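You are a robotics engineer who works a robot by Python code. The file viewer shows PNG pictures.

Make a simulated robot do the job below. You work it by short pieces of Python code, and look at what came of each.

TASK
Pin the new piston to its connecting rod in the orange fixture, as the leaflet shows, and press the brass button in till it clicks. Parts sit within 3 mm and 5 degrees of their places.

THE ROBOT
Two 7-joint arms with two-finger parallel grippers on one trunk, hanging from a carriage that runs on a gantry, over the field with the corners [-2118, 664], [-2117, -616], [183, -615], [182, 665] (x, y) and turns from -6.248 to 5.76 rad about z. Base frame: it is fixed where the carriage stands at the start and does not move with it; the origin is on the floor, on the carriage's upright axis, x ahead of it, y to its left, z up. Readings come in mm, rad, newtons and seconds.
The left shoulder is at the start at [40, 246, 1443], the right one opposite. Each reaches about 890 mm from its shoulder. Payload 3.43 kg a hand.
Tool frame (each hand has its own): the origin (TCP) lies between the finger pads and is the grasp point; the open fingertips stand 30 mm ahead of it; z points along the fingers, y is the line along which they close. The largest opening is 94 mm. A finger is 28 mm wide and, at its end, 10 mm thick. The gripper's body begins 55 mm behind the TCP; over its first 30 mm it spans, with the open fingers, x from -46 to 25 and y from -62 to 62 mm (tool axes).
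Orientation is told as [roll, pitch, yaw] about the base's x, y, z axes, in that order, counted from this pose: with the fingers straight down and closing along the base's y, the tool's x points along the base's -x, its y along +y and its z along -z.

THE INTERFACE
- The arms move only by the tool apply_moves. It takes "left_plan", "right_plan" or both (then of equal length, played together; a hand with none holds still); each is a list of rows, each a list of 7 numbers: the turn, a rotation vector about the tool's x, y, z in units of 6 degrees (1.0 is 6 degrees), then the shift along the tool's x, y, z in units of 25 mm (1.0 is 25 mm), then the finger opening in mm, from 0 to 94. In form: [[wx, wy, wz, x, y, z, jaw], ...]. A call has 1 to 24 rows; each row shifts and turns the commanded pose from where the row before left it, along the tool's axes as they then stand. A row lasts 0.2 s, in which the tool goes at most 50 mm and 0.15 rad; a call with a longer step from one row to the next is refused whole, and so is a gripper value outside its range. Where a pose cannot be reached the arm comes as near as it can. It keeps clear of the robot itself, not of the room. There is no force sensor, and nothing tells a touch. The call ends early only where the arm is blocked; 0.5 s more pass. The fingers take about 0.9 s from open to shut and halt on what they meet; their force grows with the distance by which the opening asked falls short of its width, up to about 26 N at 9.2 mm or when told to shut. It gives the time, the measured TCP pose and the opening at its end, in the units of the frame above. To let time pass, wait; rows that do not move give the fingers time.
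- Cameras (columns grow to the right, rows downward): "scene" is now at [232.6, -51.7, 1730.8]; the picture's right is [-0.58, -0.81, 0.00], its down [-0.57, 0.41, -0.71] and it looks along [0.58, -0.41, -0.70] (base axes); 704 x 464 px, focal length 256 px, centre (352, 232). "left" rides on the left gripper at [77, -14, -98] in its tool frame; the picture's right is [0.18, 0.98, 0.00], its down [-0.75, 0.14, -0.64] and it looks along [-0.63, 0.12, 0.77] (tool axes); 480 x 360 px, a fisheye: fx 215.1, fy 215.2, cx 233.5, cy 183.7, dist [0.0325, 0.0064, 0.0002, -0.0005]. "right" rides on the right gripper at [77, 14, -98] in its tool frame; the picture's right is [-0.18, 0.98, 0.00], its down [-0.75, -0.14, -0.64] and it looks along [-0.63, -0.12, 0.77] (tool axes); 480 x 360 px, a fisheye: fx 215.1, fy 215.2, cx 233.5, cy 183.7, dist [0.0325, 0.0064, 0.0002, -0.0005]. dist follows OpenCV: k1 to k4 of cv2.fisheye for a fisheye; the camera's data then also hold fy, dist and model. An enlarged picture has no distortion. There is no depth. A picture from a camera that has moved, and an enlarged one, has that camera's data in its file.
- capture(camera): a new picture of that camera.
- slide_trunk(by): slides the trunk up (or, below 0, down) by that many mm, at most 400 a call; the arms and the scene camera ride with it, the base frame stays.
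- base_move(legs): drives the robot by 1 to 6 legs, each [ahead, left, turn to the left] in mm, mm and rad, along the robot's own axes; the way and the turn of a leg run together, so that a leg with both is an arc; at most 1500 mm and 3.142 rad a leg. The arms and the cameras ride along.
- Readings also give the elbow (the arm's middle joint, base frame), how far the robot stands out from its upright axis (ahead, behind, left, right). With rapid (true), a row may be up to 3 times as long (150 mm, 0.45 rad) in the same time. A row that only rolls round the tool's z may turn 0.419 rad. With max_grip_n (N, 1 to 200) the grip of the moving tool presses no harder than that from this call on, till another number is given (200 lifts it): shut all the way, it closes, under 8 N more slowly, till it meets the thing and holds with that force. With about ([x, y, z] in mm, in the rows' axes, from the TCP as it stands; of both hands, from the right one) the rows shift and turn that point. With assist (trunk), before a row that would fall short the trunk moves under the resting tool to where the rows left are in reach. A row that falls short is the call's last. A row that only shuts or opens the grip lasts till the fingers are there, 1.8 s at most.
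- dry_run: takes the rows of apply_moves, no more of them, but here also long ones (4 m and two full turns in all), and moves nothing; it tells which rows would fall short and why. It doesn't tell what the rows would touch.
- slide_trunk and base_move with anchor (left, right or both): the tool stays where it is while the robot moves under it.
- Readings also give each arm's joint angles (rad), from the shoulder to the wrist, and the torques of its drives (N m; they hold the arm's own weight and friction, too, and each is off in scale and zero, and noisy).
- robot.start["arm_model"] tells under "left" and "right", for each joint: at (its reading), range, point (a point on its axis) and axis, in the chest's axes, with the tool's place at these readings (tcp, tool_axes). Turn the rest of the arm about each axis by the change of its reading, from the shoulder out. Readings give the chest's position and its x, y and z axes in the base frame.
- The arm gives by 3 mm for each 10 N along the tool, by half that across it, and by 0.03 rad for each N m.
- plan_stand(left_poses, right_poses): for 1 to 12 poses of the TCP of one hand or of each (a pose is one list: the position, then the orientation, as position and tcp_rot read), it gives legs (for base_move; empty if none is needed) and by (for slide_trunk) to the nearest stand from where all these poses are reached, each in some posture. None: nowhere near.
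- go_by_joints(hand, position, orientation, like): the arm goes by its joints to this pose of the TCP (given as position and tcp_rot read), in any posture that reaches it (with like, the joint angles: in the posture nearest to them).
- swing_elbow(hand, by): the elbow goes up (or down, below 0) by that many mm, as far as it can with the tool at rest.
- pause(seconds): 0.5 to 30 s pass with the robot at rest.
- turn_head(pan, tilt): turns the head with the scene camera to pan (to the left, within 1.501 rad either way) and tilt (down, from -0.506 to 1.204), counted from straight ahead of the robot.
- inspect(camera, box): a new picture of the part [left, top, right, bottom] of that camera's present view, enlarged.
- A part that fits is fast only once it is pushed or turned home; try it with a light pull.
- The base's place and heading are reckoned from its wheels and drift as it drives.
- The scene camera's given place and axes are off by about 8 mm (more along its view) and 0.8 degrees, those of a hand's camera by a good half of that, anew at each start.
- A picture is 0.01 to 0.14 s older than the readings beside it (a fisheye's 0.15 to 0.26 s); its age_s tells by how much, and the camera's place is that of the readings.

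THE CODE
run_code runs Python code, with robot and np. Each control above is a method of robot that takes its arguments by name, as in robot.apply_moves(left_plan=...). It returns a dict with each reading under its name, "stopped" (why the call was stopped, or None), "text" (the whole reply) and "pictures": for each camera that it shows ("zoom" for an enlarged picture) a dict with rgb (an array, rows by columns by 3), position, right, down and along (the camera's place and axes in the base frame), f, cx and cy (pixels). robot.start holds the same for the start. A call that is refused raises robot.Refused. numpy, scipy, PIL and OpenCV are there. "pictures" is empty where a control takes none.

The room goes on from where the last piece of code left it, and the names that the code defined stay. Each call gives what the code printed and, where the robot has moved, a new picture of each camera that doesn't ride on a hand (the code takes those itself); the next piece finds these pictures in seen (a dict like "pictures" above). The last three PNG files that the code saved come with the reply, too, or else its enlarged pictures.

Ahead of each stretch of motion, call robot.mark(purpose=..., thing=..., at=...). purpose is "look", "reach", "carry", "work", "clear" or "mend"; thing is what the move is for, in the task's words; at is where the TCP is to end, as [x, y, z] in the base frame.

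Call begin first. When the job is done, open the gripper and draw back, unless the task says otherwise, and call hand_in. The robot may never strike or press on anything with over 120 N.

Request:
begin()

```text
The code runs in /workdir/runs/start0.
clock: 0.0
left_position: [605.5, 74.1, 1102.8]
left_tcp_rot: [0.001, -0.001, 0.001]
left_grip_width: 93.7
left_joint angles: [0.663, -0.199, -0.19, 1.223, -0.106, -1.913, 0.374]
left_joint torques: [19.69, -3.27, -2.81, 9.4, -0.24, -0.02, -0.29]
left_elbow: [267.8, 169.5, 1204.7]
right_position: [380.0, -375.9, 1173.9]
right_tcp_rot: [-0.001, 0.001, 0.0]
right_grip_width: 94.0
right_joint angles: [-0.707, 2.058, 0.471, 2.157, -1.129, 0.147, 2.466]
right_joint torques: [18.12, 13.09, 9.87, -3.74, -0.15, 0.02, 0.0]
right_elbow: [172.4, -539.6, 1552.9]
trunk travel left (down, up): [-596.0, 185.0]
robot x, y, heading: [0.9, 0.9, -0.0]
stands out: [654.0, 94.0, 314.0, 623.0]
chest position: [0.0, -0.9, 1443.0]
chest axes: [[1.0, 0.0, 0.0], [0.0, 1.0, 0.0], [0.0, 0.0, 1.0]]
head pan, tilt: [-0.62, 0.777]
at 0 s; pictures: scene
```

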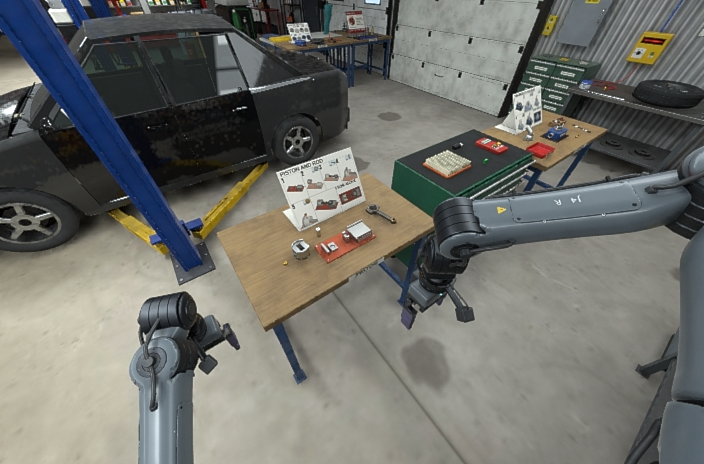

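```python
from PIL import Image
import json
def save(p,name,scale=1):
    im=Image.fromarray(p['rgb'])
    if scale!=1: im=im.resize((int(im.width*scale),int(im.height*scale)),Image.LANCZOS)
    im.save(name)
r=robot.inspect(camera='scene',box=[265,140,375,240])
z1=r['pictures']['zoom']; save(z1,'a.png'); print(z1['rgb'].shape, {k:v for k,v in z1.items() if k!='rgb'})
r=robot.inspect(camera='scene',box=[275,195,405,280])
z2=r['pictures']['zoom']; save(z2,'b.png')
print(r['text'])
print({k:v for k,v in robot.start.items() if k not in('pictures','text')})
```

```text
(464, 704, 3) {'position': array([ 232.6,  -51.7, 1730.8]), 'right': array([-0.5805, -0.8143,  0.    ]), 'down': array([-0.5711,  0.4071, -0.7129]), 'along': array([ 0.5805, -0.4138, -0.7013]), 'f': 1189.7, 'cx': 500.5, 'cy': 426.9, 'age_s': 0.034}
5.42 times; it has an f, cx and cy of its own
{'stopped': None, 'clock': 0.0, 'left_position': [605.5, 74.1, 1102.8], 'left_tcp_rot': [0.001, -0.001, 0.001], 'left_grip_width': 93.7, 'left_joint angles': [0.663, -0.199, -0.19, 1.223, -0.106, -1.913, 0.374], 'left_joint torques': [19.69, -3.27, -2.81, 9.4, -0.24, -0.02, -0.29], 'left_elbow': [267.8, 169.5, 1204.7], 'right_position': [380.0, -375.9, 1173.9], 'right_tcp_rot': [-0.001, 0.001, 0.0], 'right_grip_width': 94.0, 'right_joint angles': [-0.707, 2.058, 0.471, 2.157, -1.129, 0.147, 2.466], 'right_joint torques': [18.12, 13.09, 9.87, -3.74, -0.15, 0.02, 0.0], 'right_elbow': [172.4, -539.6, 1552.9], 'trunk travel left (down, up)': [-596.0, 185.0], 'robot x, y, heading': [0.9, 0.9, -0.0], 'stands out': [654.0, 94.0, 314.0, 623.0], 'chest position': [0.0, -0.9, 1443.0], 'chest axes': [[1.0, 0.0, 0.0], [0.0, 1.0, 0.0], [0.0, 0.0, 1.0]], 'head pan, tilt': [-0.62, 0.777], 'arm_model': {'left': {'at': [0.66357, -0.19879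, -0.19076, 1.22365, -0.10734, -1.91288, 0.37333], 'range': [[-1.15192, 2.96706], [-0.40143, 2.56563], [-2.56563, 2.56563], [0.03491, 2.51327], [-1.46608, 1.46608], [-2.00713, 2.00713], [-3.00197, 3.00197]], 'point': [[40.0, 173.2, 0.0], [40.0, 246.2, 0.0], [101.4, 226.1, -78.5], [268.0, 173.5, -241.8], [535.7, 101.2, -176.9], [604.2, 74.3, -150.6], [604.2, 74.3, -205.6]], 'axis': [[0.0, -1.0, 0.0], [0.7878, 0.0, 0.6159], [-0.6038, 0.1974, 0.7723], [-0.2687, -0.9625, 0.036], [-0.3124, 0.1224, 0.942], [-0.3648, -0.9311, 0.0001], [0.0, 0.0001, 1.0]], 'slides': [False, False, False, False, False, False, False], 'tcp': [604.2, 74.3, -340.6], 'tool_axes': [[-1.0, 0.0, 0.0], [0.0, 1.0, -0.0001], [0.0, -0.0001, -1.0]]}, 'right': {'at': [-0.70616, 2.05687, 0.47211, 2.15653, -1.12905, 0.14608, 2.46598], 'range': [[-1.15192, 2.96706], [-0.40143, 2.56563], [-2.56563, 2.56563], [0.03491, 2.51327], [-1.46608, 1.46608], [-2.00713, 2.00713], [-3.00197, 3.00197]], 'point': [[40.0, -173.2, 0.0], [40.0, -246.2, 0.0], [70.8, -336.0, 36.1], [172.1, -539.1, 111.9], [370.1, -370.0, -3.3], [379.0, -377.2, -80.6], [379.0, -377.2, -135.6]], 'axis': [[0.0, -1.0, 0.0], [-0.7608, 0.0, 0.6489], [0.3032, -0.8842, 0.3555], [0.165, 0.4161, 0.8942], [0.7715, -0.6193, 0.1458], [0.626, 0.7798, -0.0003], [-0.0001, -0.0004, -1.0]], 'slides': [False, False, False, False, False, False, False], 'tcp': [379.0, -377.2, -270.6], 'tool_axes': [[-1.0, 0.0008, 0.0001], [0.0008, 1.0, -0.0004], [-0.0001, -0.0004, -1.0]]}}}
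at 0 s; pictures: a.png, b.png
```

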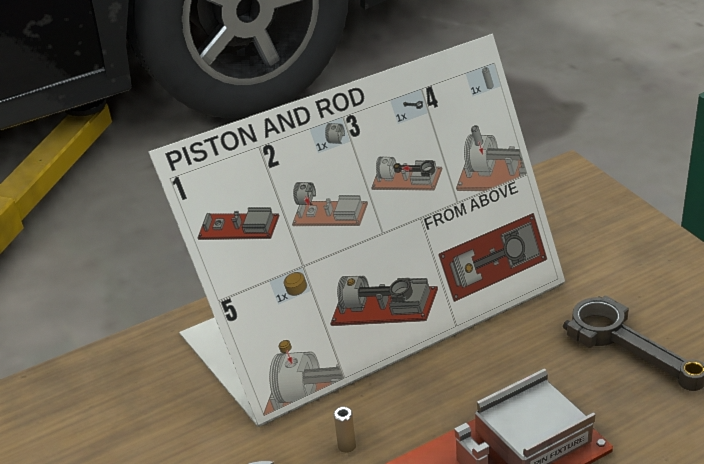

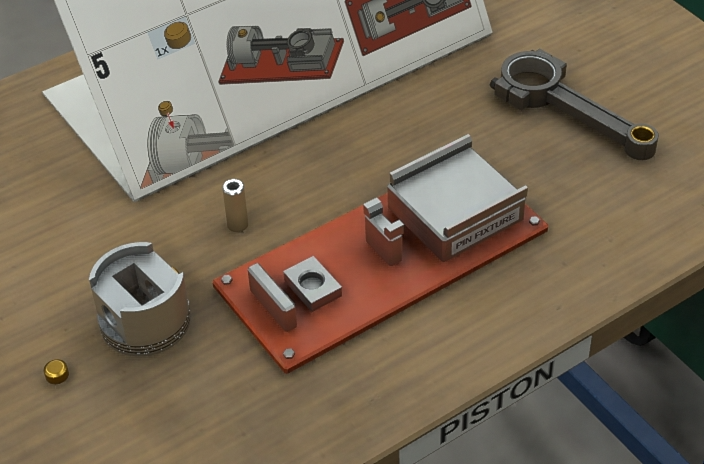

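```python
def zoom(cam,box,name=None,scale=1):
    r=robot.inspect(camera=cam,box=box); p=r['pictures']['zoom']
    if name: save(p,name,scale)
    return p
zoom('scene',[275,160,325,200],'a.png',1.5)
zoom('scene',[315,145,365,190],'b.png',1.5)
zoom('scene',[285,185,345,230],'c.png',1.5)
```

```text
at 0 s; pictures: a.png, b.png, c.png
```

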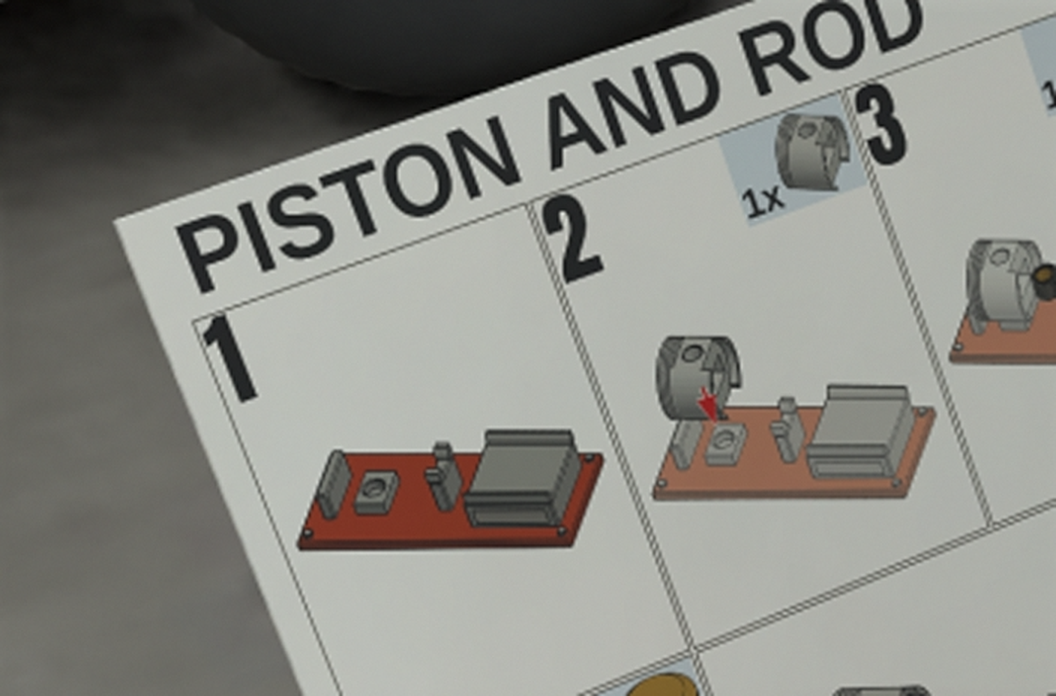

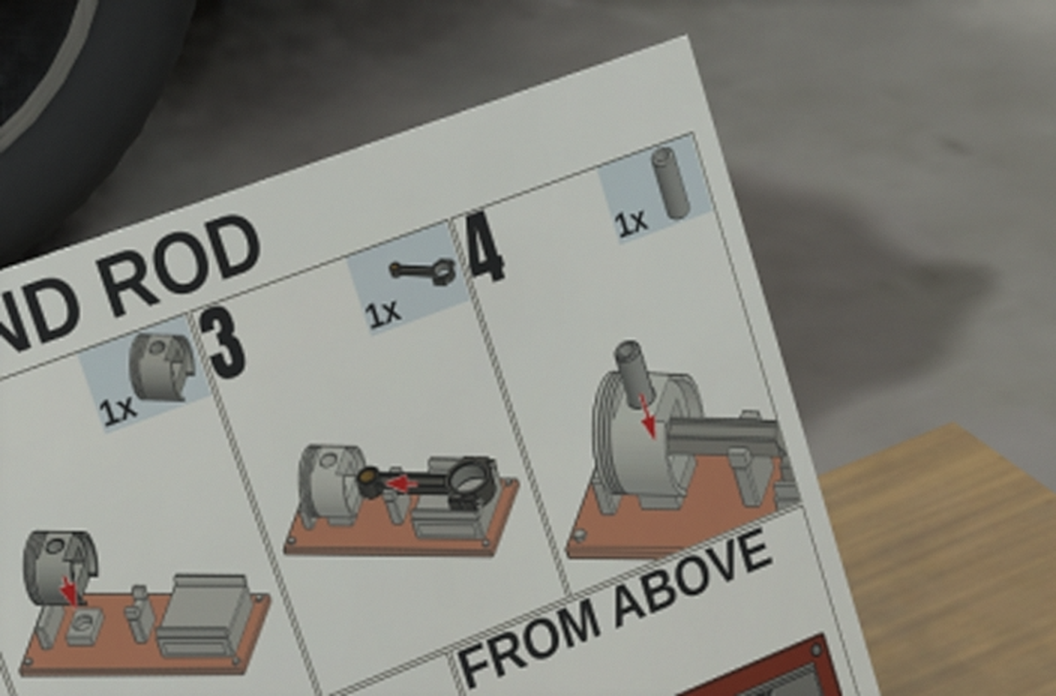

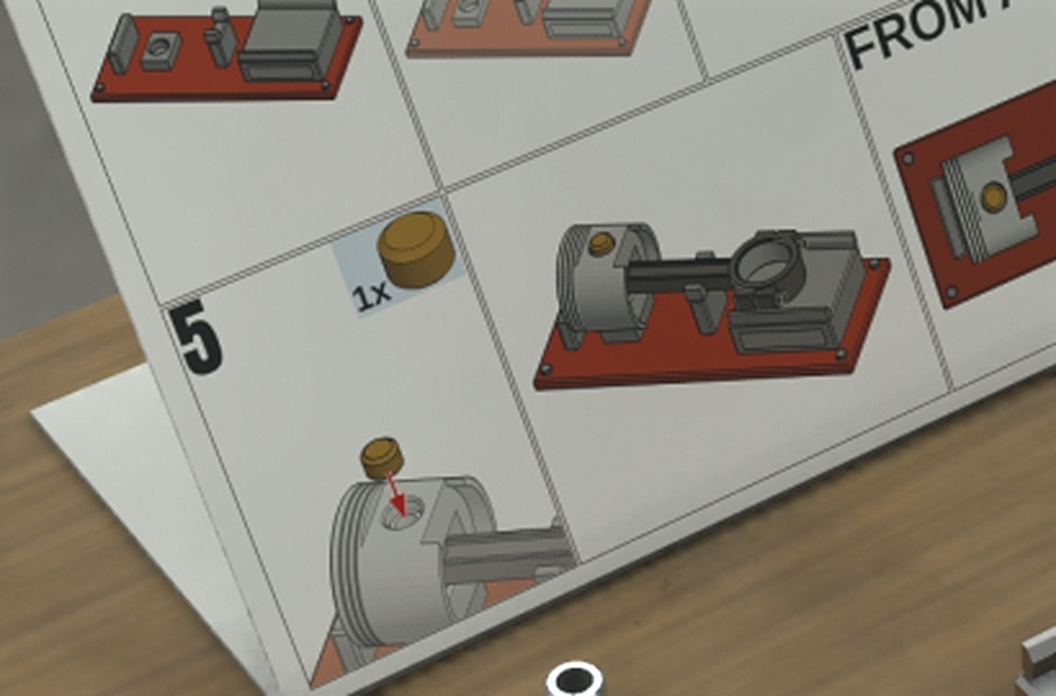

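```python
zoom('scene',[278,225,338,270],'a.png',1.5)
L0=robot.capture(camera='left')['pictures']['left']; R0=robot.capture(camera='right')['pictures']['right']
im=Image.fromarray(np.hstack([L0['rgb'],R0['rgb']])).resize((1440,540),Image.LANCZOS); im.save('b.png')
zoom('scene',[328,180,368,210],'c.png',1.5)
print({k:v for k,v in L0.items() if k!='rgb'});print({k:v for k,v in R0.items() if k!='rgb'})
```

```text
{'position': array([ 527.6,   58.5, 1200.7]), 'right': array([-0.1841,  0.9829,  0.0016]), 'down': array([0.7539, 0.1402, 0.6418]), 'along': array([ 0.6307,  0.1194, -0.7668]), 'f': 215.1, 'cx': 233.5, 'cy': 183.7, 'fy': 215.2, 'dist': array([ 0.0325,  0.0064,  0.0002, -0.0005]), 'model': 'fisheye', 'age_s': 0.178}
{'position': array([ 300.9, -362. , 1269.8]), 'right': array([ 1.846e-01,  9.829e-01, -3.000e-04]), 'down': array([ 0.7545, -0.1415,  0.6409]), 'along': array([ 0.6298, -0.1185, -0.7676]), 'f': 215.1, 'cx': 233.5, 'cy': 183.7, 'fy': 215.2, 'dist': array([ 0.0325,  0.0064,  0.0002, -0.0005]), 'model': 'fisheye', 'age_s': 0.246}
at 0 s; pictures: a.png, b.png, c.png
```

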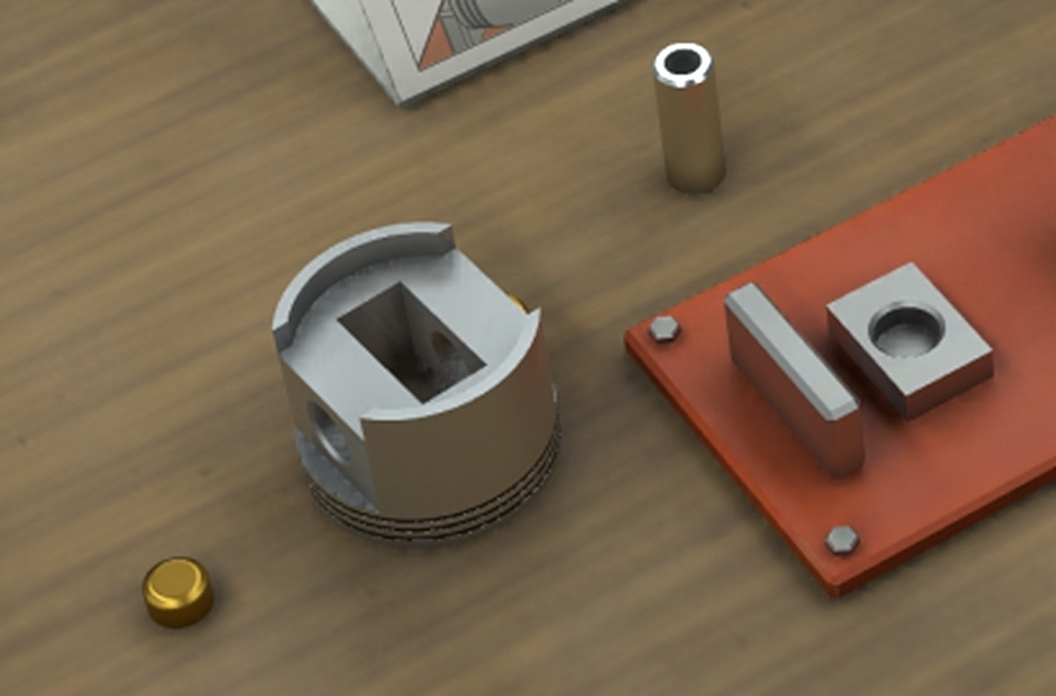

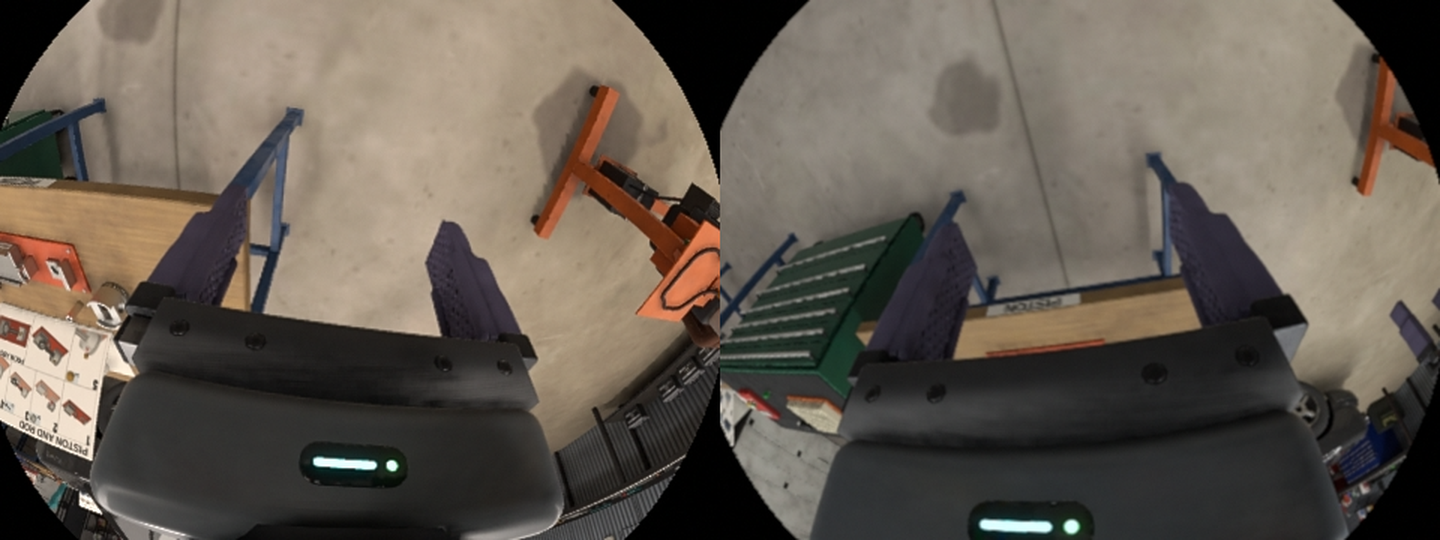

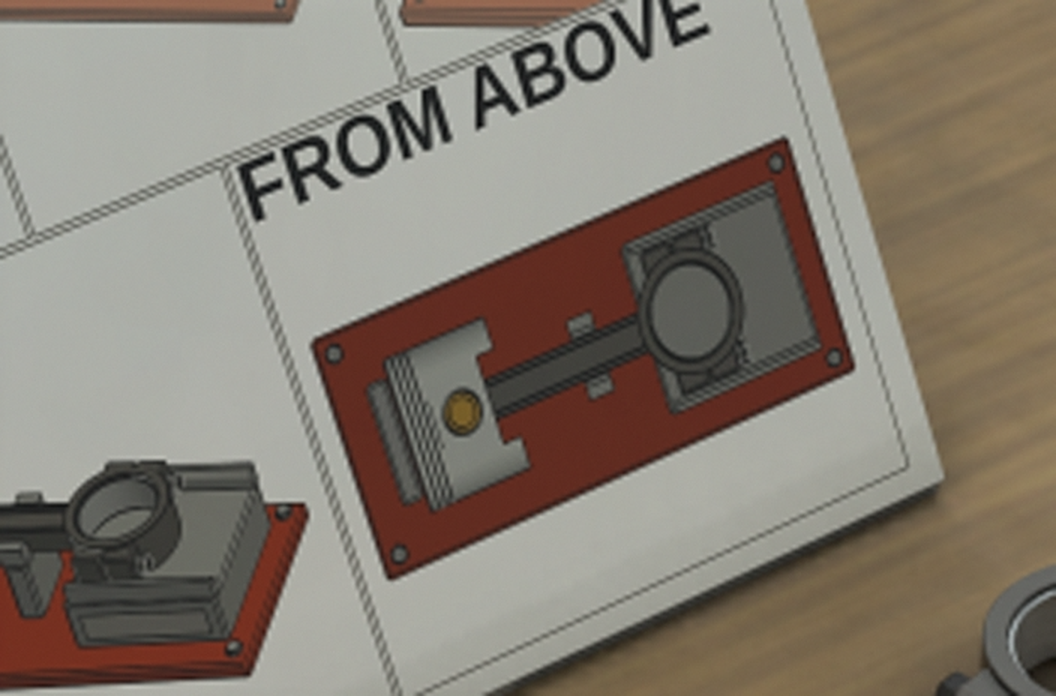

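```python
zl=zoom('left',[0,110,110,230],'a.png',2)
print({k:v for k,v in zl.items() if k!='rgb'}, zl['rgb'].shape)
zs=zoom('scene',[305,210,385,270],'b.png',1.5)
print({k:v for k,v in zs.items() if k!='rgb'}, zs['rgb'].shape)
```

```text
{'position': array([ 527.6,   58.5, 1200.7]), 'right': array([-0.1841,  0.9829,  0.0016]), 'down': array([0.7539, 0.1402, 0.6418]), 'along': array([ 0.6307,  0.1194, -0.7668]), 'f': 407.4, 'cx': 740.0, 'cy': 286.0, 'age_s': 0.178} (480, 480, 3)
{'position': array([ 232.6,  -51.7, 1730.8]), 'right': array([-0.5805, -0.8143,  0.    ]), 'down': array([-0.5711,  0.4071, -0.7129]), 'along': array([ 0.5805, -0.4138, -0.7013]), 'f': 1982.9, 'cx': 406.1, 'cy': 170.1, 'age_s': 0.034} (464, 704, 3)
at 0 s; pictures: a.png, b.png
```

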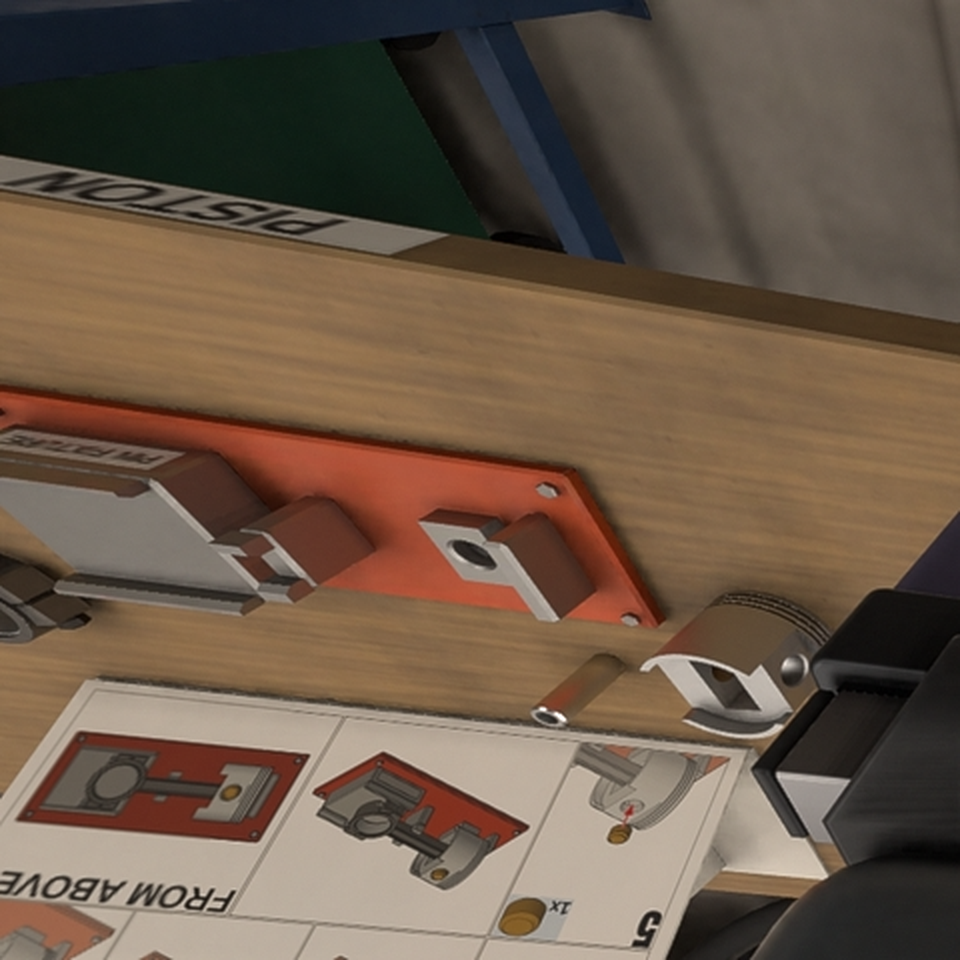

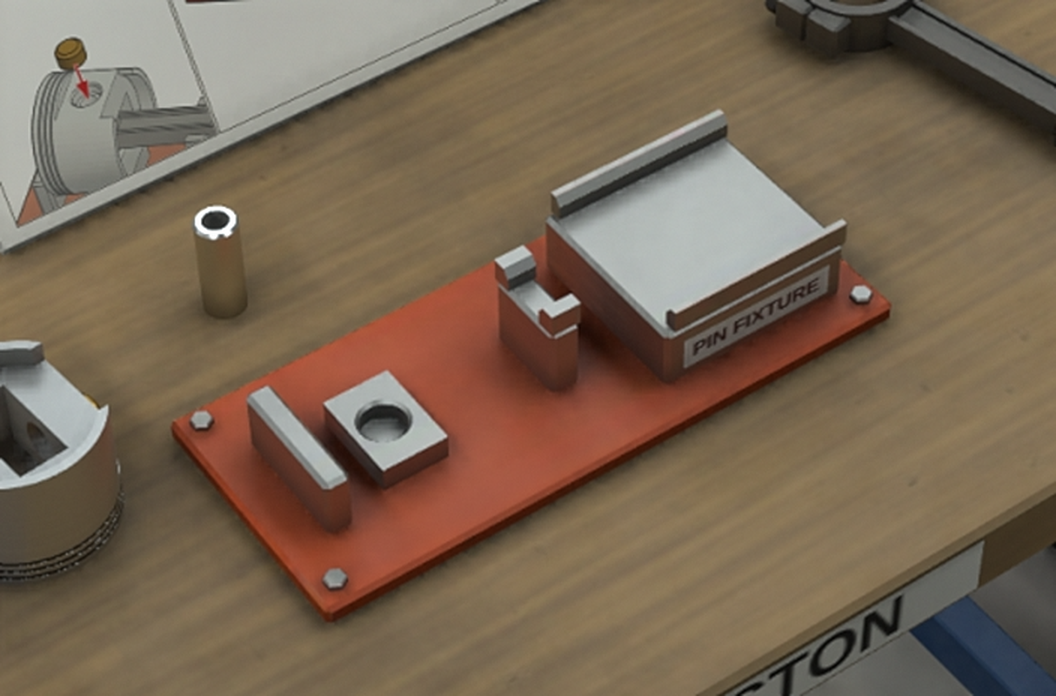

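```python
import cv2
from scipy.spatial.transform import Rotation as Rot
np.set_printoptions(precision=2,suppress=True,linewidth=150)
def camR(p):
    M=np.array([p['right'],p['down'],p['along']],float).T
    U,S,Vt=np.linalg.svd(M); return U@Vt
def ray(p,u,v,s=1):
    u=(u+0.5)/s-0.5 if s!=1 else u; v=(v+0.5)/s-0.5 if s!=1 else v
    if p.get('model')=='fisheye':
        x=(u-p['cx'])/p['f']; y=(v-p['cy'])/p['fy']; td=np.hypot(x,y); k=p['dist']; t=td
        for i in range(20): t=td/(1+k[0]*t**2+k[1]*t**4+k[2]*t**6+k[3]*t**8)
        d=np.array([np.sin(t)*x/td,np.sin(t)*y/td,np.cos(t)])
    else: d=np.array([(u-p['cx'])/p['f'],(v-p['cy'])/p['f'],1.])
    d=camR(p)@d
    return np.array(p['position'],float),d/np.linalg.norm(d)
def proj(p,X,s=1):
    X=np.atleast_2d(X); c=(X-np.array(p['position']))@camR(p)
    if p.get('model')=='fisheye':
        r=np.hypot(c[:,0],c[:,1]); t=np.arctan2(r,c[:,2]);k=p['dist']
        td=t*(1+k[0]*t**2+k[1]*t**4+k[2]*t**6+k[3]*t**8)
        uv=np.c_[p['f']*td*c[:,0]/r+p['cx'],p['fy']*td*c[:,1]/r+p['cy']]
    else: uv=np.c_[p['f']*c[:,0]/c[:,2]+p['cx'],p['f']*c[:,1]/c[:,2]+p['cy']]
    return (uv+0.5)*s-0.5
def tri(rays):
    A=np.zeros((3,3));b=np.zeros(3)
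    for o,d in rays:
        M=np.eye(3)-np.outer(d,d);A+=M;b+=M@o
    X=np.linalg.solve(A,b)
    return X,[round(float(np.linalg.norm(np.cross(X-o,d))),1) for o,d in rays]
def onz(r,z):
    o,d=r; return o+d*(z-o[2])/d[2]
pairs={'bolt near-left':((335,578),(547,489)),'bolt far-left':((202,419),(630,619)),'seat':((383,421),(472,553)),'pin top':((215,220),(549,716)),'tray near corner':((669,337),(150,479))}
for k,(a,b) in pairs.items():
    print(k,tri([ray(zs,*a,1.5),ray(zl,*b,2)]))
```

```text
bolt near-left (array([ 873.05, -388.31,  840.09]), [11.5, 11.5])
bolt far-left (array([ 973.48, -389.94,  839.25]), [12.8, 12.8])
seat (array([ 923.65, -443.89,  847.54]), [12.6, 12.6])
pin top (array([1037.68, -438.54,  872.25]), [14.2, 14.2])
tray near corner (array([ 883.96, -554.76,  861.98]), [12.4, 12.4])
at 0 s; pictures: none, as the robot has not moved
```

```python
ZT=830
for k,uv,h in [('button',(56,369),8),('piston top',(139,283),50),('piston bot edge',(148,354),0),('pin base',(237,223),0),('rod big',(531,72),22),('rod small',(643,134),22),('plate c1',(286,371),0),('plate c2',(214,287),0),('plate c3',(548,232),0),('leaf L',(134,199),0),('leaf R',(492,36),0),('leaf back',(43,91),0),('table edge',(395,462),0),('table edge',(700,262),0)]:
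    print(k,onz(ray(z2,*uv),ZT+h))
S0=robot.start['pictures']['scene']
for uv in [(265,328),(216,234),(365,174),(437,221)]: print(onz(ray(S0,*uv),ZT))
print(tri([ray(z1,565,281),ray(zl,90,680,2)]))
for z in (1000,1030,1060): print(onz(ray(z1,149,151),z),onz(ray(z1,493,34),z))
```

```text
button [ 984.56 -225.5   838.  ]
piston top [ 992.55 -311.8   880.  ]
piston bot edge [ 961.47 -296.24  830.  ]
pin base [1051.41 -433.97  830.  ]
rod big [1044.8  -770.34  852.  ]
rod small [ 910.61 -798.67  852.  ]
plate c1 [ 879.45 -380.35  830.  ]
plate c2 [ 995.08 -378.1   830.  ]
plate c3 [ 878.04 -657.46  830.  ]
leaf L [1133.98 -371.99  830.  ]
leaf R [1135.6  -792.42  830.  ]
leaf back [1326.87 -369.21  830.  ]
table edge [ 753.67 -402.15  830.  ]
table edge [ 771.08 -743.58  830.  ]
[756.99 -37.82 830.  ]
[1359.04  -24.57  830.  ]
[1367.23 -964.39  830.  ]
[ 786.66 -993.45  830.  ]
(array([1123.07, -796.78,  826.92]), [15.7, 15.7])
[1438.48 -416.6  1000.  ] [1444.76 -903.65 1000.  ]
[1388.98 -401.62 1030.  ] [1395.   -868.68 1030.  ]
[1339.48 -386.64 1060.  ] [1345.24 -833.7  1060.  ]
at 0 s; pictures: none, as the robot has not moved
```

```python
AM=robot.start['arm_model']
R0m=np.diag([-1.,1,-1])
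def rpy2R(rpy): return Rot.from_euler('xyz',rpy).as_matrix()@R0m
def R2rpy(R): return Rot.from_matrix(R@R0m.T).as_euler('xyz')
def fk(h,q,full=False):
    m=AM[h]; R=np.eye(3); t=np.zeros(3); pts=[]
    for i in range(7):
        a=np.array(m['axis'][i]);a=a/np.linalg.norm(a);p=np.array(m['point'][i])
        pts.append(R@p+t)
        Ri=Rot.from_rotvec(a*(q[i]-m['at'][i])).as_matrix()
        t=R@(p-Ri@p)+t; R=R@Ri
    P=R@np.array(m['tcp'])+t; RR=R@np.array(m['tool_axes']).T
    return (P,RR,np.array(pts)) if full else (P,RR)
print(fk('left',robot.start['left_joint angles']))
zp=zoom('scene',[278,225,338,270])
for k,uv,h in [('skirt tip1',(276,332),54),('skirt tip2',(451,224),54),('skirt tip3',(541,309),54),('skirt tip4',(361,419),54),('pocket1',(338,319),44),('pocket2',(401,282),44),('pocket3',(486,365),44),('pocket4',(423,403),44),('crown front',(425,541),0),('pin top L',(655,64),52),('pin top R',(711,62),52),('btn L',(143,590),10),('btn R',(213,586),10)]:
    print(k,onz(ray(zp,*uv,1.5),ZT+h))
for uv in [(640,365),(690,330),(660,430),(410,300),(470,260)]: print(uv,onz(ray(S0,*uv),0))
for uv in [(395,162),(470,200),(535,157),(472,130)]: print('cab',uv,onz(ray(S0,*uv),850))
print(robot.plan_stand(left_poses=[[985,-225,860,0,0,0],[1051,-434,895,0,0,0],[1000,-780,862,0,0,0],[930,-445,960,0,0,0]])['text'])
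```

```text
(array([ 603.95,   74.38, -341.13]), array([[-1., -0., -0.],
       [-0.,  1., -0.],
       [ 0., -0., -1.]]))
skirt tip1 [1014.73 -279.34  884.  ]
skirt tip2 [1023.95 -340.61  884.  ]
skirt tip3 [ 978.37 -345.82  884.  ]
skirt tip4 [ 970.64 -284.17  884.  ]
pocket1 [1018.12 -299.07  874.  ]
pocket2 [1020.69 -320.89  874.  ]
pocket3 [ 977.   -325.75  874.  ]
pocket4 [ 974.51 -304.14  874.  ]
crown front [ 964.46 -292.75  830.  ]
pin top L [1050.38 -424.7   882.  ]
pin top R [1041.12 -439.23  882.  ]
btn L [ 986.94 -216.25  840.  ]
btn R [ 976.68 -233.13  840.  ]
(640, 365) [ -361.66 -1857.15     0.  ]
(690, 330) [ -483.69 -2418.59     0.  ]
(660, 430) [ -538.64 -1541.64     0.  ]
(410, 300) [  811.35 -1004.29     0.  ]
(470, 260) [  790.11 -1704.63     0.  ]
cab (395, 162) [ 1343.49 -1201.64   850.  ]
cab (470, 200) [  785.83 -1259.06   850.  ]
cab (535, 157) [  828.21 -2042.98   850.  ]
cab (472, 130) [ 1362.8  -2069.35   850.  ]
legs: [[182.9, -450.1, 0.0], [0.0, 0.0, -1.571]]
by: -300.0
at 0 s; pictures: scene, 013_zoom.png
```

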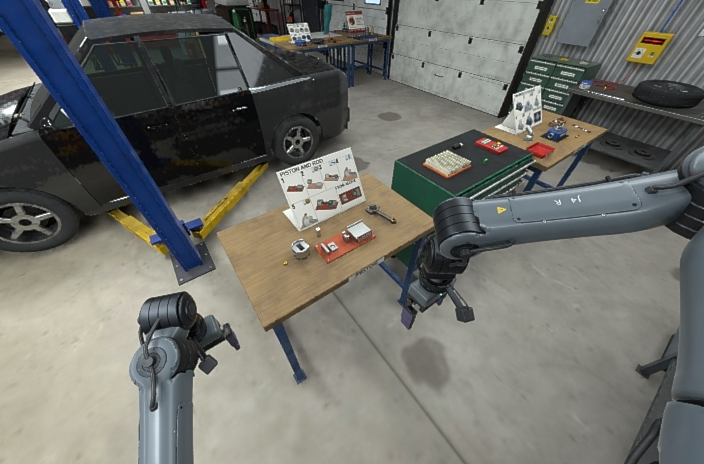

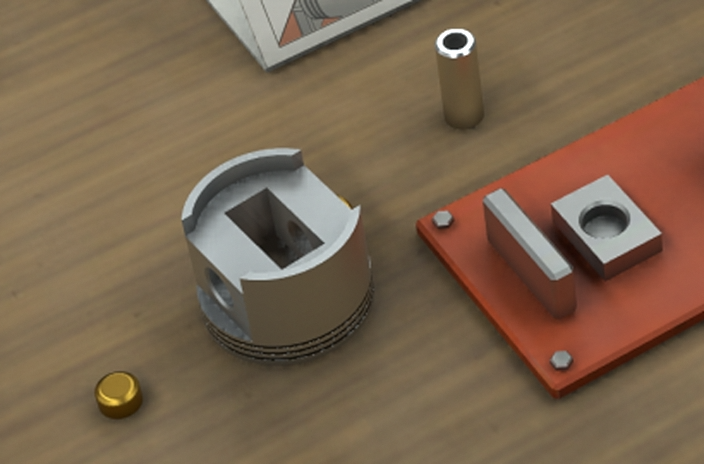

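```python
from scipy.optimize import least_squares
import time
def rotm(a,t):
    K=np.array([[0,-a[2],a[1]],[a[2],0,-a[0]],[-a[1],a[0],0]]); return np.eye(3)+np.sin(t)*K+(1-np.cos(t))*K@K
MM={h:dict(ax=np.array([np.array(a)/np.linalg.norm(a) for a in AM[h]['axis']]),pt=np.array(AM[h]['point']),at=np.array(AM[h]['at']),rg=np.array(AM[h]['range']),tcp=np.array(AM[h]['tcp']),TR=np.array(AM[h]['tool_axes']).T) for h in AM}
def fkj(h,q):
    m=MM[h];R=np.eye(3);t=np.zeros(3);pts=[];axs=[]
    for i in range(7):
        p=m['pt'][i];pts.append(R@p+t);axs.append(R@m['ax'][i])
        Ri=rotm(m['ax'][i],q[i]-m['at'][i]);t=R@(p-Ri@p)+t;R=R@Ri
    P=R@m['tcp']+t;pts=np.array(pts);axs=np.array(axs)
    J=np.vstack([np.cross(axs,P-pts).T/300,axs.T])
    return P,R@m['TR'],J,pts
def ik(h,P,R,q0,n=60,center=0.15):
    m=MM[h];q=np.array(q0,float);lo,hi=m['rg'].T;mid=(lo+hi)/2;hw=(hi-lo)/2
    for it in range(n):
        p,r,J,_=fkj(h,q);e=np.r_[(P-p)/300,Rot.from_matrix(R@r.T).as_rotvec()]
        Jp=J.T@np.linalg.inv(J@J.T+1e-3*np.eye(6));dq=Jp@e
        if it<n-12: dq+=(np.eye(7)-Jp@J)@(-center*((q-mid)/hw)**5)
        s=np.abs(dq).max()
        if s>0.4:dq*=0.4/s
        q=np.clip(q+dq,lo,hi)
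    p,r,J,_=fkj(h,q);e=np.r_[(P-p),300*Rot.from_matrix(R@r.T).as_rotvec()]
    return q,np.linalg.norm(e),np.minimum(q-lo,hi-q).min()
def Rz(d): return Rot.from_euler('z',d,degrees=True).as_matrix()
def Rx(d): return Rot.from_euler('x',d,degrees=True).as_matrix()
def Ry(d): return Rot.from_euler('y',d,degrees=True).as_matrix()
def down(yaw,tilt=0): return Rz(yaw)@R0m@Ry(tilt)   # tilt>0: fingers lean toward the tool's +x (camera side)
def tochest(st,P,R):
    x,y,hd,z=st;Rc=Rz(hd);return Rc.T@(np.array(P,float)-[x,y,z]),Rc.T@R
rng=np.random.default_rng(0)
def best(h,st,P,R,ns=5):
    p,r=tochest(st,P,R);b=(None,-1)
    for k in range(ns):
        q0=MM[h]['at'] if k==0 else rng.uniform(*MM[h]['rg'].T)
        q,e,m=ik(h,p,r,q0,40)
        if e<2 and m>b[1]: b=(q,m)
    return b
# yaw 90: camera on -y side; yaw -90: camera on +y side
poses={'pgA':([996,-312,862],down(96.5,57)),'ppA':([935,-445,885],down(90,-33)),
'pgB':([996,-312,862],down(-83.5,-40)),'ppB':([935,-445,885],down(-90,50)),
'rg12':([1010,-778,862],down(12)),'rp-90':([935,-540,900],down(-90)),'rg192':([1010,-778,862],down(192)),'rp90':([935,-540,900],down(90)),
'pin':([1046,-432,890],down(0)),'btn':([982,-225,862],down(0)),'ins':([935,-445,950],down(0))}
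print(poses['pgA'][1],poses['ppA'][1],poses['pgB'][1],poses['ppB'][1])
print(list(poses))
t=time.time()
for h,st in [('left',(180,-560,-60,1150)),('left',(180,-500,-80,1150)),('left',(180,-600,-45,1150)),('right',(180,-400,60,1150)),('right',(180,-500,80,1150))]:
    print(h,st,[round(best(h,st,*v)[1],2) for v in poses.values()],time.time()-t)
```

```text
[[ 0.06 -0.99  0.09]
 [-0.54 -0.11 -0.83]
 [ 0.84  0.   -0.54]] [[-0.   -1.    0.  ]
 [-0.84  0.    0.54]
 [-0.54  0.   -0.84]] [[-0.09  0.99  0.07]
 [ 0.76  0.11 -0.64]
 [-0.64  0.   -0.77]] [[-0.    1.   -0.  ]
 [ 0.64  0.    0.77]
 [ 0.77  0.   -0.64]]
['pgA', 'ppA', 'pgB', 'ppB', 'rg12', 'rp-90', 'rg192', 'rp90', 'pin', 'btn', 'ins']
left (180, -560, -60, 1150) [np.float64(0.09), np.float64(0.49), np.float64(0.73), np.float64(0.45), np.float64(0.31), np.float64(0.42), np.float64(0.34), np.float64(0.39), np.float64(0.38), np.float64(0.06), np.float64(0.43)] 2.557922601699829
left (180, -500, -80, 1150) [np.float64(0.11), -1, np.float64(0.24), np.float64(0.6), np.float64(0.23), -1, np.float64(0.18), np.float64(0.39), np.float64(0.55), np.float64(0.03), np.float64(0.16)] 4.917956113815308
left (180, -600, -45, 1150) [np.float64(0.49), np.float64(0.43), np.float64(0.03), np.float64(0.03), -1, np.float64(0.3), -1, np.float64(0.28), np.float64(0.3), np.float64(0.12), np.float64(0.12)] 7.334949970245361
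right (180, -400, 60, 1150) [np.float64(0.01), np.float64(0.05), np.float64(0.36), np.float64(0.61), np.float64(0.41), np.float64(0.54), np.float64(0.61), np.float64(0.49), np.float64(0.29), np.float64(0.02), np.float64(0.31)] 9.688076972961426
right (180, -500, 80, 1150) [-1, np.float64(0.34), np.float64(0.41), np.float64(0.34), np.float64(0.17), -1, np.float64(0.07), np.float64(0.35), np.float64(0.41), np.float64(0.11), -1] 12.070138216018677
at 0 s; pictures: none, as the robot has not moved
```

```python
zh=zoom('scene',[385,250,495,335],'a.png',1.5)
zh2=zoom('scene',[175,300,265,385],'b.png',1.5)
zf=zoom('left',[80,100,380,260],'c.png',2)
for nm,z,P in (('r',zh,[380.0, -375.9, 1173.9]),('l',zh2,[605.5, 74.1, 1102.8])):
    P=np.array(P); sg=14 if nm=='r' else -14
    print(proj(z,np.array([P,P+[0,47,-30],P+[0,-47,-30],P+[-77,sg,98],P+[46,62,55],P+[-25,62,55]]),1.5), z['f'])
```

```text
[[421.51 474.98]
 [288.59 612.4 ]
 [506.8  443.54]
 [712.91 539.71]
 [178.78 368.25]
 [370.35 568.37]] 1399.7
[[502.15 436.07]
 [372.55 573.76]
 [696.13 381.13]
 [499.4  517.56]
 [143.26 352.82]
 [192.9  585.87]] 1399.7
at 0 s; pictures: a.png, b.png, c.png
```

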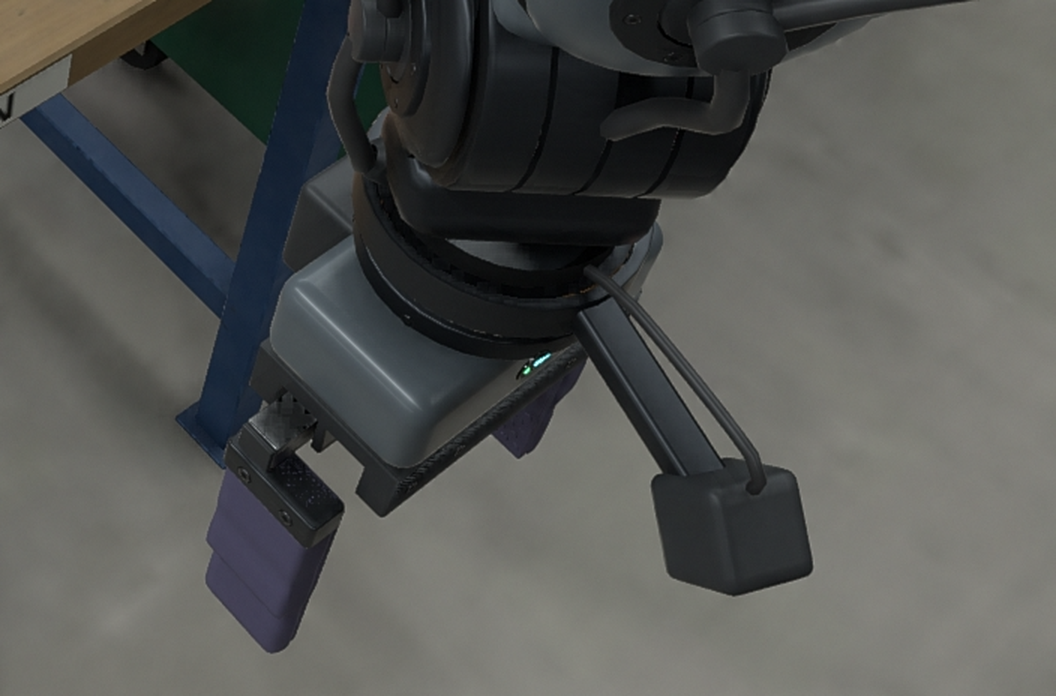

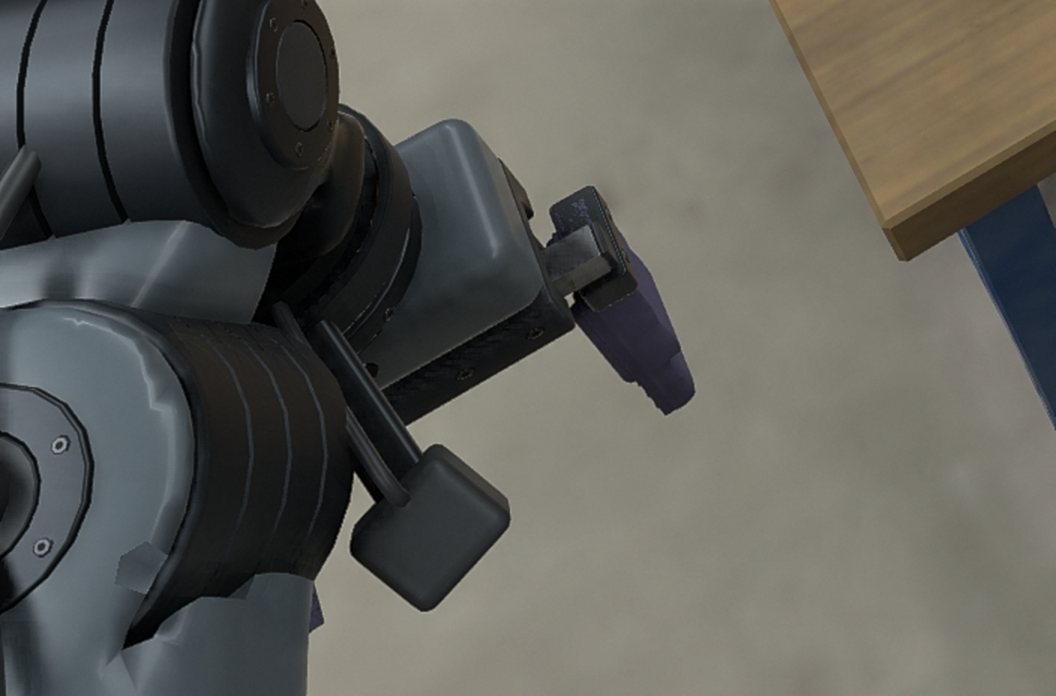

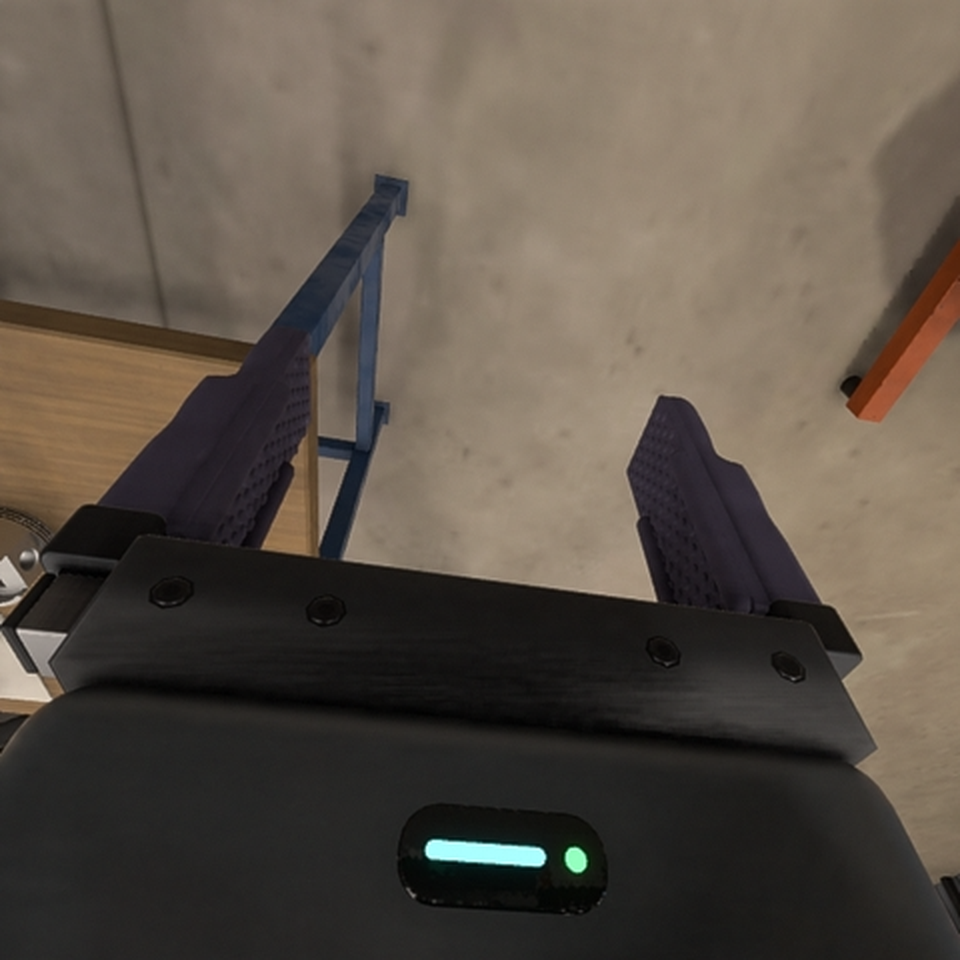

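```python
from scipy.spatial.transform import Slerp
def interp(A,B,dl=40,da=0.2):
    (P0,Ra),(P1,Rb)=A,B;P0=np.array(P0,float);P1=np.array(P1,float)
    rv=Rot.from_matrix(Rb@Ra.T).as_rotvec();n=int(max(1,np.ceil(np.linalg.norm(P1-P0)/dl),np.ceil(np.linalg.norm(rv)/da)))
    return [(P0+(P1-P0)*t,Rot.from_rotvec(rv*t).as_matrix()@Ra) for t in np.arange(1,n+1)/n]
def sim(h,st,wps,q0,verbose=False):
    q=np.array(q0);out=[]
    p,r,_,_=fkj(h,q);Rc=Rz(st[2]);cur=(Rc@p+[st[0],st[1],st[3]],Rc@r)
    for nm,w in wps:
        mm=9;me=0
        for P,R in interp(cur,w,80,0.4):
            q,e,m=ik(h,*tochest(st,P,R),q,18);mm=min(mm,m);me=max(me,e)
        cur=w;out.append((mm,me))
        if verbose:
            pts=fkj(h,q)[3]@Rc.T+[st[0],st[1],st[3]];print(nm,q,round(mm,2),round(me,1),'elbow',pts[3].round(),'wrist',pts[5].round())
    return np.array(out)
def job(yp=-30):
  return [('in',([850,-600,1050],down(-70,0))),('pre',([996,-240,940],down(-83.5,-45))),('pg',([996,-305,869],down(-83.5,-45))),('up',([980,-350,960],down(-86,-20))),('over',([935,-452,940],down(-90,45))),('pp',([935,-452,892],down(-90,45))),
 ('out',([935,-520,980],down(-80,30))),('rpre',([1005,-778,950],down(12))),('rg',([1005,-778,862],down(12))),('rup',([1000,-760,960],down(0))),('rp',([935,-590,905],down(-90))),('rp2',([935,-540,905],down(-90))),('up',([935,-500,990],down(-70))),
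 ('pin',([1046,-432,895],down(yp))),('pinup',([1000,-440,1010],down(yp))),('ins',([935,-445,950],down(yp))),('up',([935,-400,1000],down(yp))),('btn',([982,-225,862],down(yp))),('up',([935,-445,1000],down(yp)))]
t=time.time()
q0=robot.start['left_joint angles']
for hd in (-50,-60,-70):
  for y in (-530,-600):
    for z in (1100,1200):
        o=sim('left',(180,y,hd,z),job(),q0);print(hd,y,z,o[:,0].round(2),'maxerr',o[:,1].max().round(1),o[:,1].argmax())
print(time.time()-t)
```

```text
-50 -530 1100 [0.   0.   0.   0.   0.   0.   0.   0.   0.21 0.08 0.   0.   0.   0.   0.   0.   0.   0.   0.  ] maxerr 272.5 0
-50 -530 1200 [0.   0.   0.   0.   0.   0.   0.   0.   0.36 0.17 0.   0.   0.   0.   0.   0.   0.   0.   0.  ] maxerr 195.8 0
-50 -600 1100 [0.   0.   0.   0.   0.   0.   0.   0.   0.16 0.   0.   0.   0.   0.   0.   0.   0.   0.   0.  ] maxerr 307.8 0
-50 -600 1200 [0.   0.   0.09 0.   0.   0.   0.   0.   0.26 0.15 0.   0.   0.   0.   0.   0.   0.   0.   0.  ] maxerr 220.6 0
-60 -530 1100 [0.   0.   0.   0.   0.   0.   0.   0.   0.13 0.   0.   0.   0.   0.   0.   0.   0.   0.   0.  ] maxerr 321.7 0
-60 -530 1200 [0.   0.   0.   0.   0.   0.   0.   0.   0.29 0.14 0.   0.   0.   0.   0.   0.   0.   0.   0.  ] maxerr 230.0 0
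-60 -600 1100 [0. 0. 0. 0. 0. 0. 0. 0. 0. 0. 0. 0. 0. 0. 0. 0. 0. 0. 0.] maxerr 357.6 0
-60 -600 1200 [0.   0.   0.1  0.   0.   0.   0.   0.   0.16 0.01 0.   0.   0.   0.   0.   0.   0.   0.   0.  ] maxerr 251.7 0
-70 -530 1100 [0. 0. 0. 0. 0. 0. 0. 0. 0. 0. 0. 0. 0. 0. 0. 0. 0. 0. 0.] maxerr 379.7 0
-70 -530 1200 [0.   0.   0.   0.   0.   0.   0.   0.   0.17 0.01 0.   0.   0.   0.   0.   0.   0.   0.   0.  ] maxerr 259.1 0
-70 -600 1100 [0. 0. 0. 0. 0. 0. 0. 0. 0. 0. 0. 0. 0. 0. 0. 0. 0. 0. 0.] maxerr 437.5 0
-70 -600 1200 [0.   0.   0.   0.   0.   0.   0.   0.   0.07 0.   0.   0.   0.   0.   0.   0.   0.   0.   0.  ] maxerr 285.0 0
10.673336267471313
at 0 s; pictures: none, as the robot has not moved
```

```python
print(MM['left']['rg'].T)
def sols(h,st,P,R,ns=14):
    p,r=tochest(st,P,R);out=[]
    for k in range(ns):
        q,e,m=ik(h,p,r,rng.uniform(*MM[h]['rg'].T),60,0.3)
        if e<2 and not any(np.abs(q-o[0]).max()<0.5 for o in out): out.append((q,m))
    return sorted(out,key=lambda o:-o[1])
st=(180,-560,-60,1150)
for nm,w in job()[2:3]+job()[5:6]+job()[8:9]+job()[10:11]+job()[13:14]:
    print(nm)
    for q,m in sols('left',st,*w): 
        print('   ',q,round(m,2),(fkj('left',q)[3][3]@Rz(st[2]).T+[st[0],st[1],st[3]]).round())
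```

```text
[[-1.15 -0.4  -2.57  0.03 -1.47 -2.01 -3.  ]
 [ 2.97  2.57  2.57  2.51  1.47  2.01  3.  ]]
pg
    [ 1.15  1.86 -1.97  0.89 -0.17  1.23  1.02] 0.6 [ 667. -246. 1168.]
    [-0.11  1.53 -0.6   0.31 -1.16  1.44  0.11] 0.28 [ 717. -322. 1115.]
    [-0.68  1.36 -0.32  0.3   1.17  1.45  2.19] 0.26 [ 684. -283. 1068.]
pp
    [1.87 0.22 2.15 1.53 0.19 0.82 2.  ] 0.42 [ 657. -695. 1230.]
    [-0.96  2.4  -0.21  1.37 -1.21  0.53  1.17] 0.17 [ 725. -544. 1265.]
rg
    [ 1.11  0.47  0.11  0.51  0.78 -1.71  0.01] 0.3 [ 690. -638. 1044.]
    [ 0.97  0.49  0.38  0.73 -0.29 -1.79  0.93] 0.22 [ 690. -610. 1008.]
rp
    [2.14 0.34 2.13 1.51 0.84 0.57 2.28] 0.44 [ 668. -638. 1303.]
    [-0.49  2.13 -0.12  1.49 -0.93  0.54  1.26] 0.44 [ 719. -422. 1292.]
pin
    [-0.7   2.1  -0.45  0.99 -0.55  0.92  2.13] 0.45 [ 735. -428. 1252.]
    [ 1.84  0.96  2.    0.56  1.33  0.63 -2.61] 0.13 [ 752. -471. 1183.]
    [ 2.39  0.95  2.44  1.05 -0.01  0.96  2.55] 0.13 [ 732. -451. 1266.]
    [ 0.57  0.79  0.96  1.03 -0.27 -1.98 -0.38] 0.03 [ 704. -459.  974.]
    [ 1.8   1.17 -2.36  0.35 -1.45  0.57  1.27] 0.02 [ 753. -453. 1163.]
    [-1.14  2.23 -1.05  0.77  1.08  0.78 -2.86] 0.01 [ 747. -482. 1213.]
    [ 1.28  0.96  0.33  0.15  1.47 -1.48 -1.94] 0.0 [ 752. -491. 1126.]
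    [ 1.11  1.2   0.34  0.15 -1.47 -1.48  0.77] 0.0 [ 747. -410. 1126.]
at 0 s; pictures: none, as the robot has not moved
```

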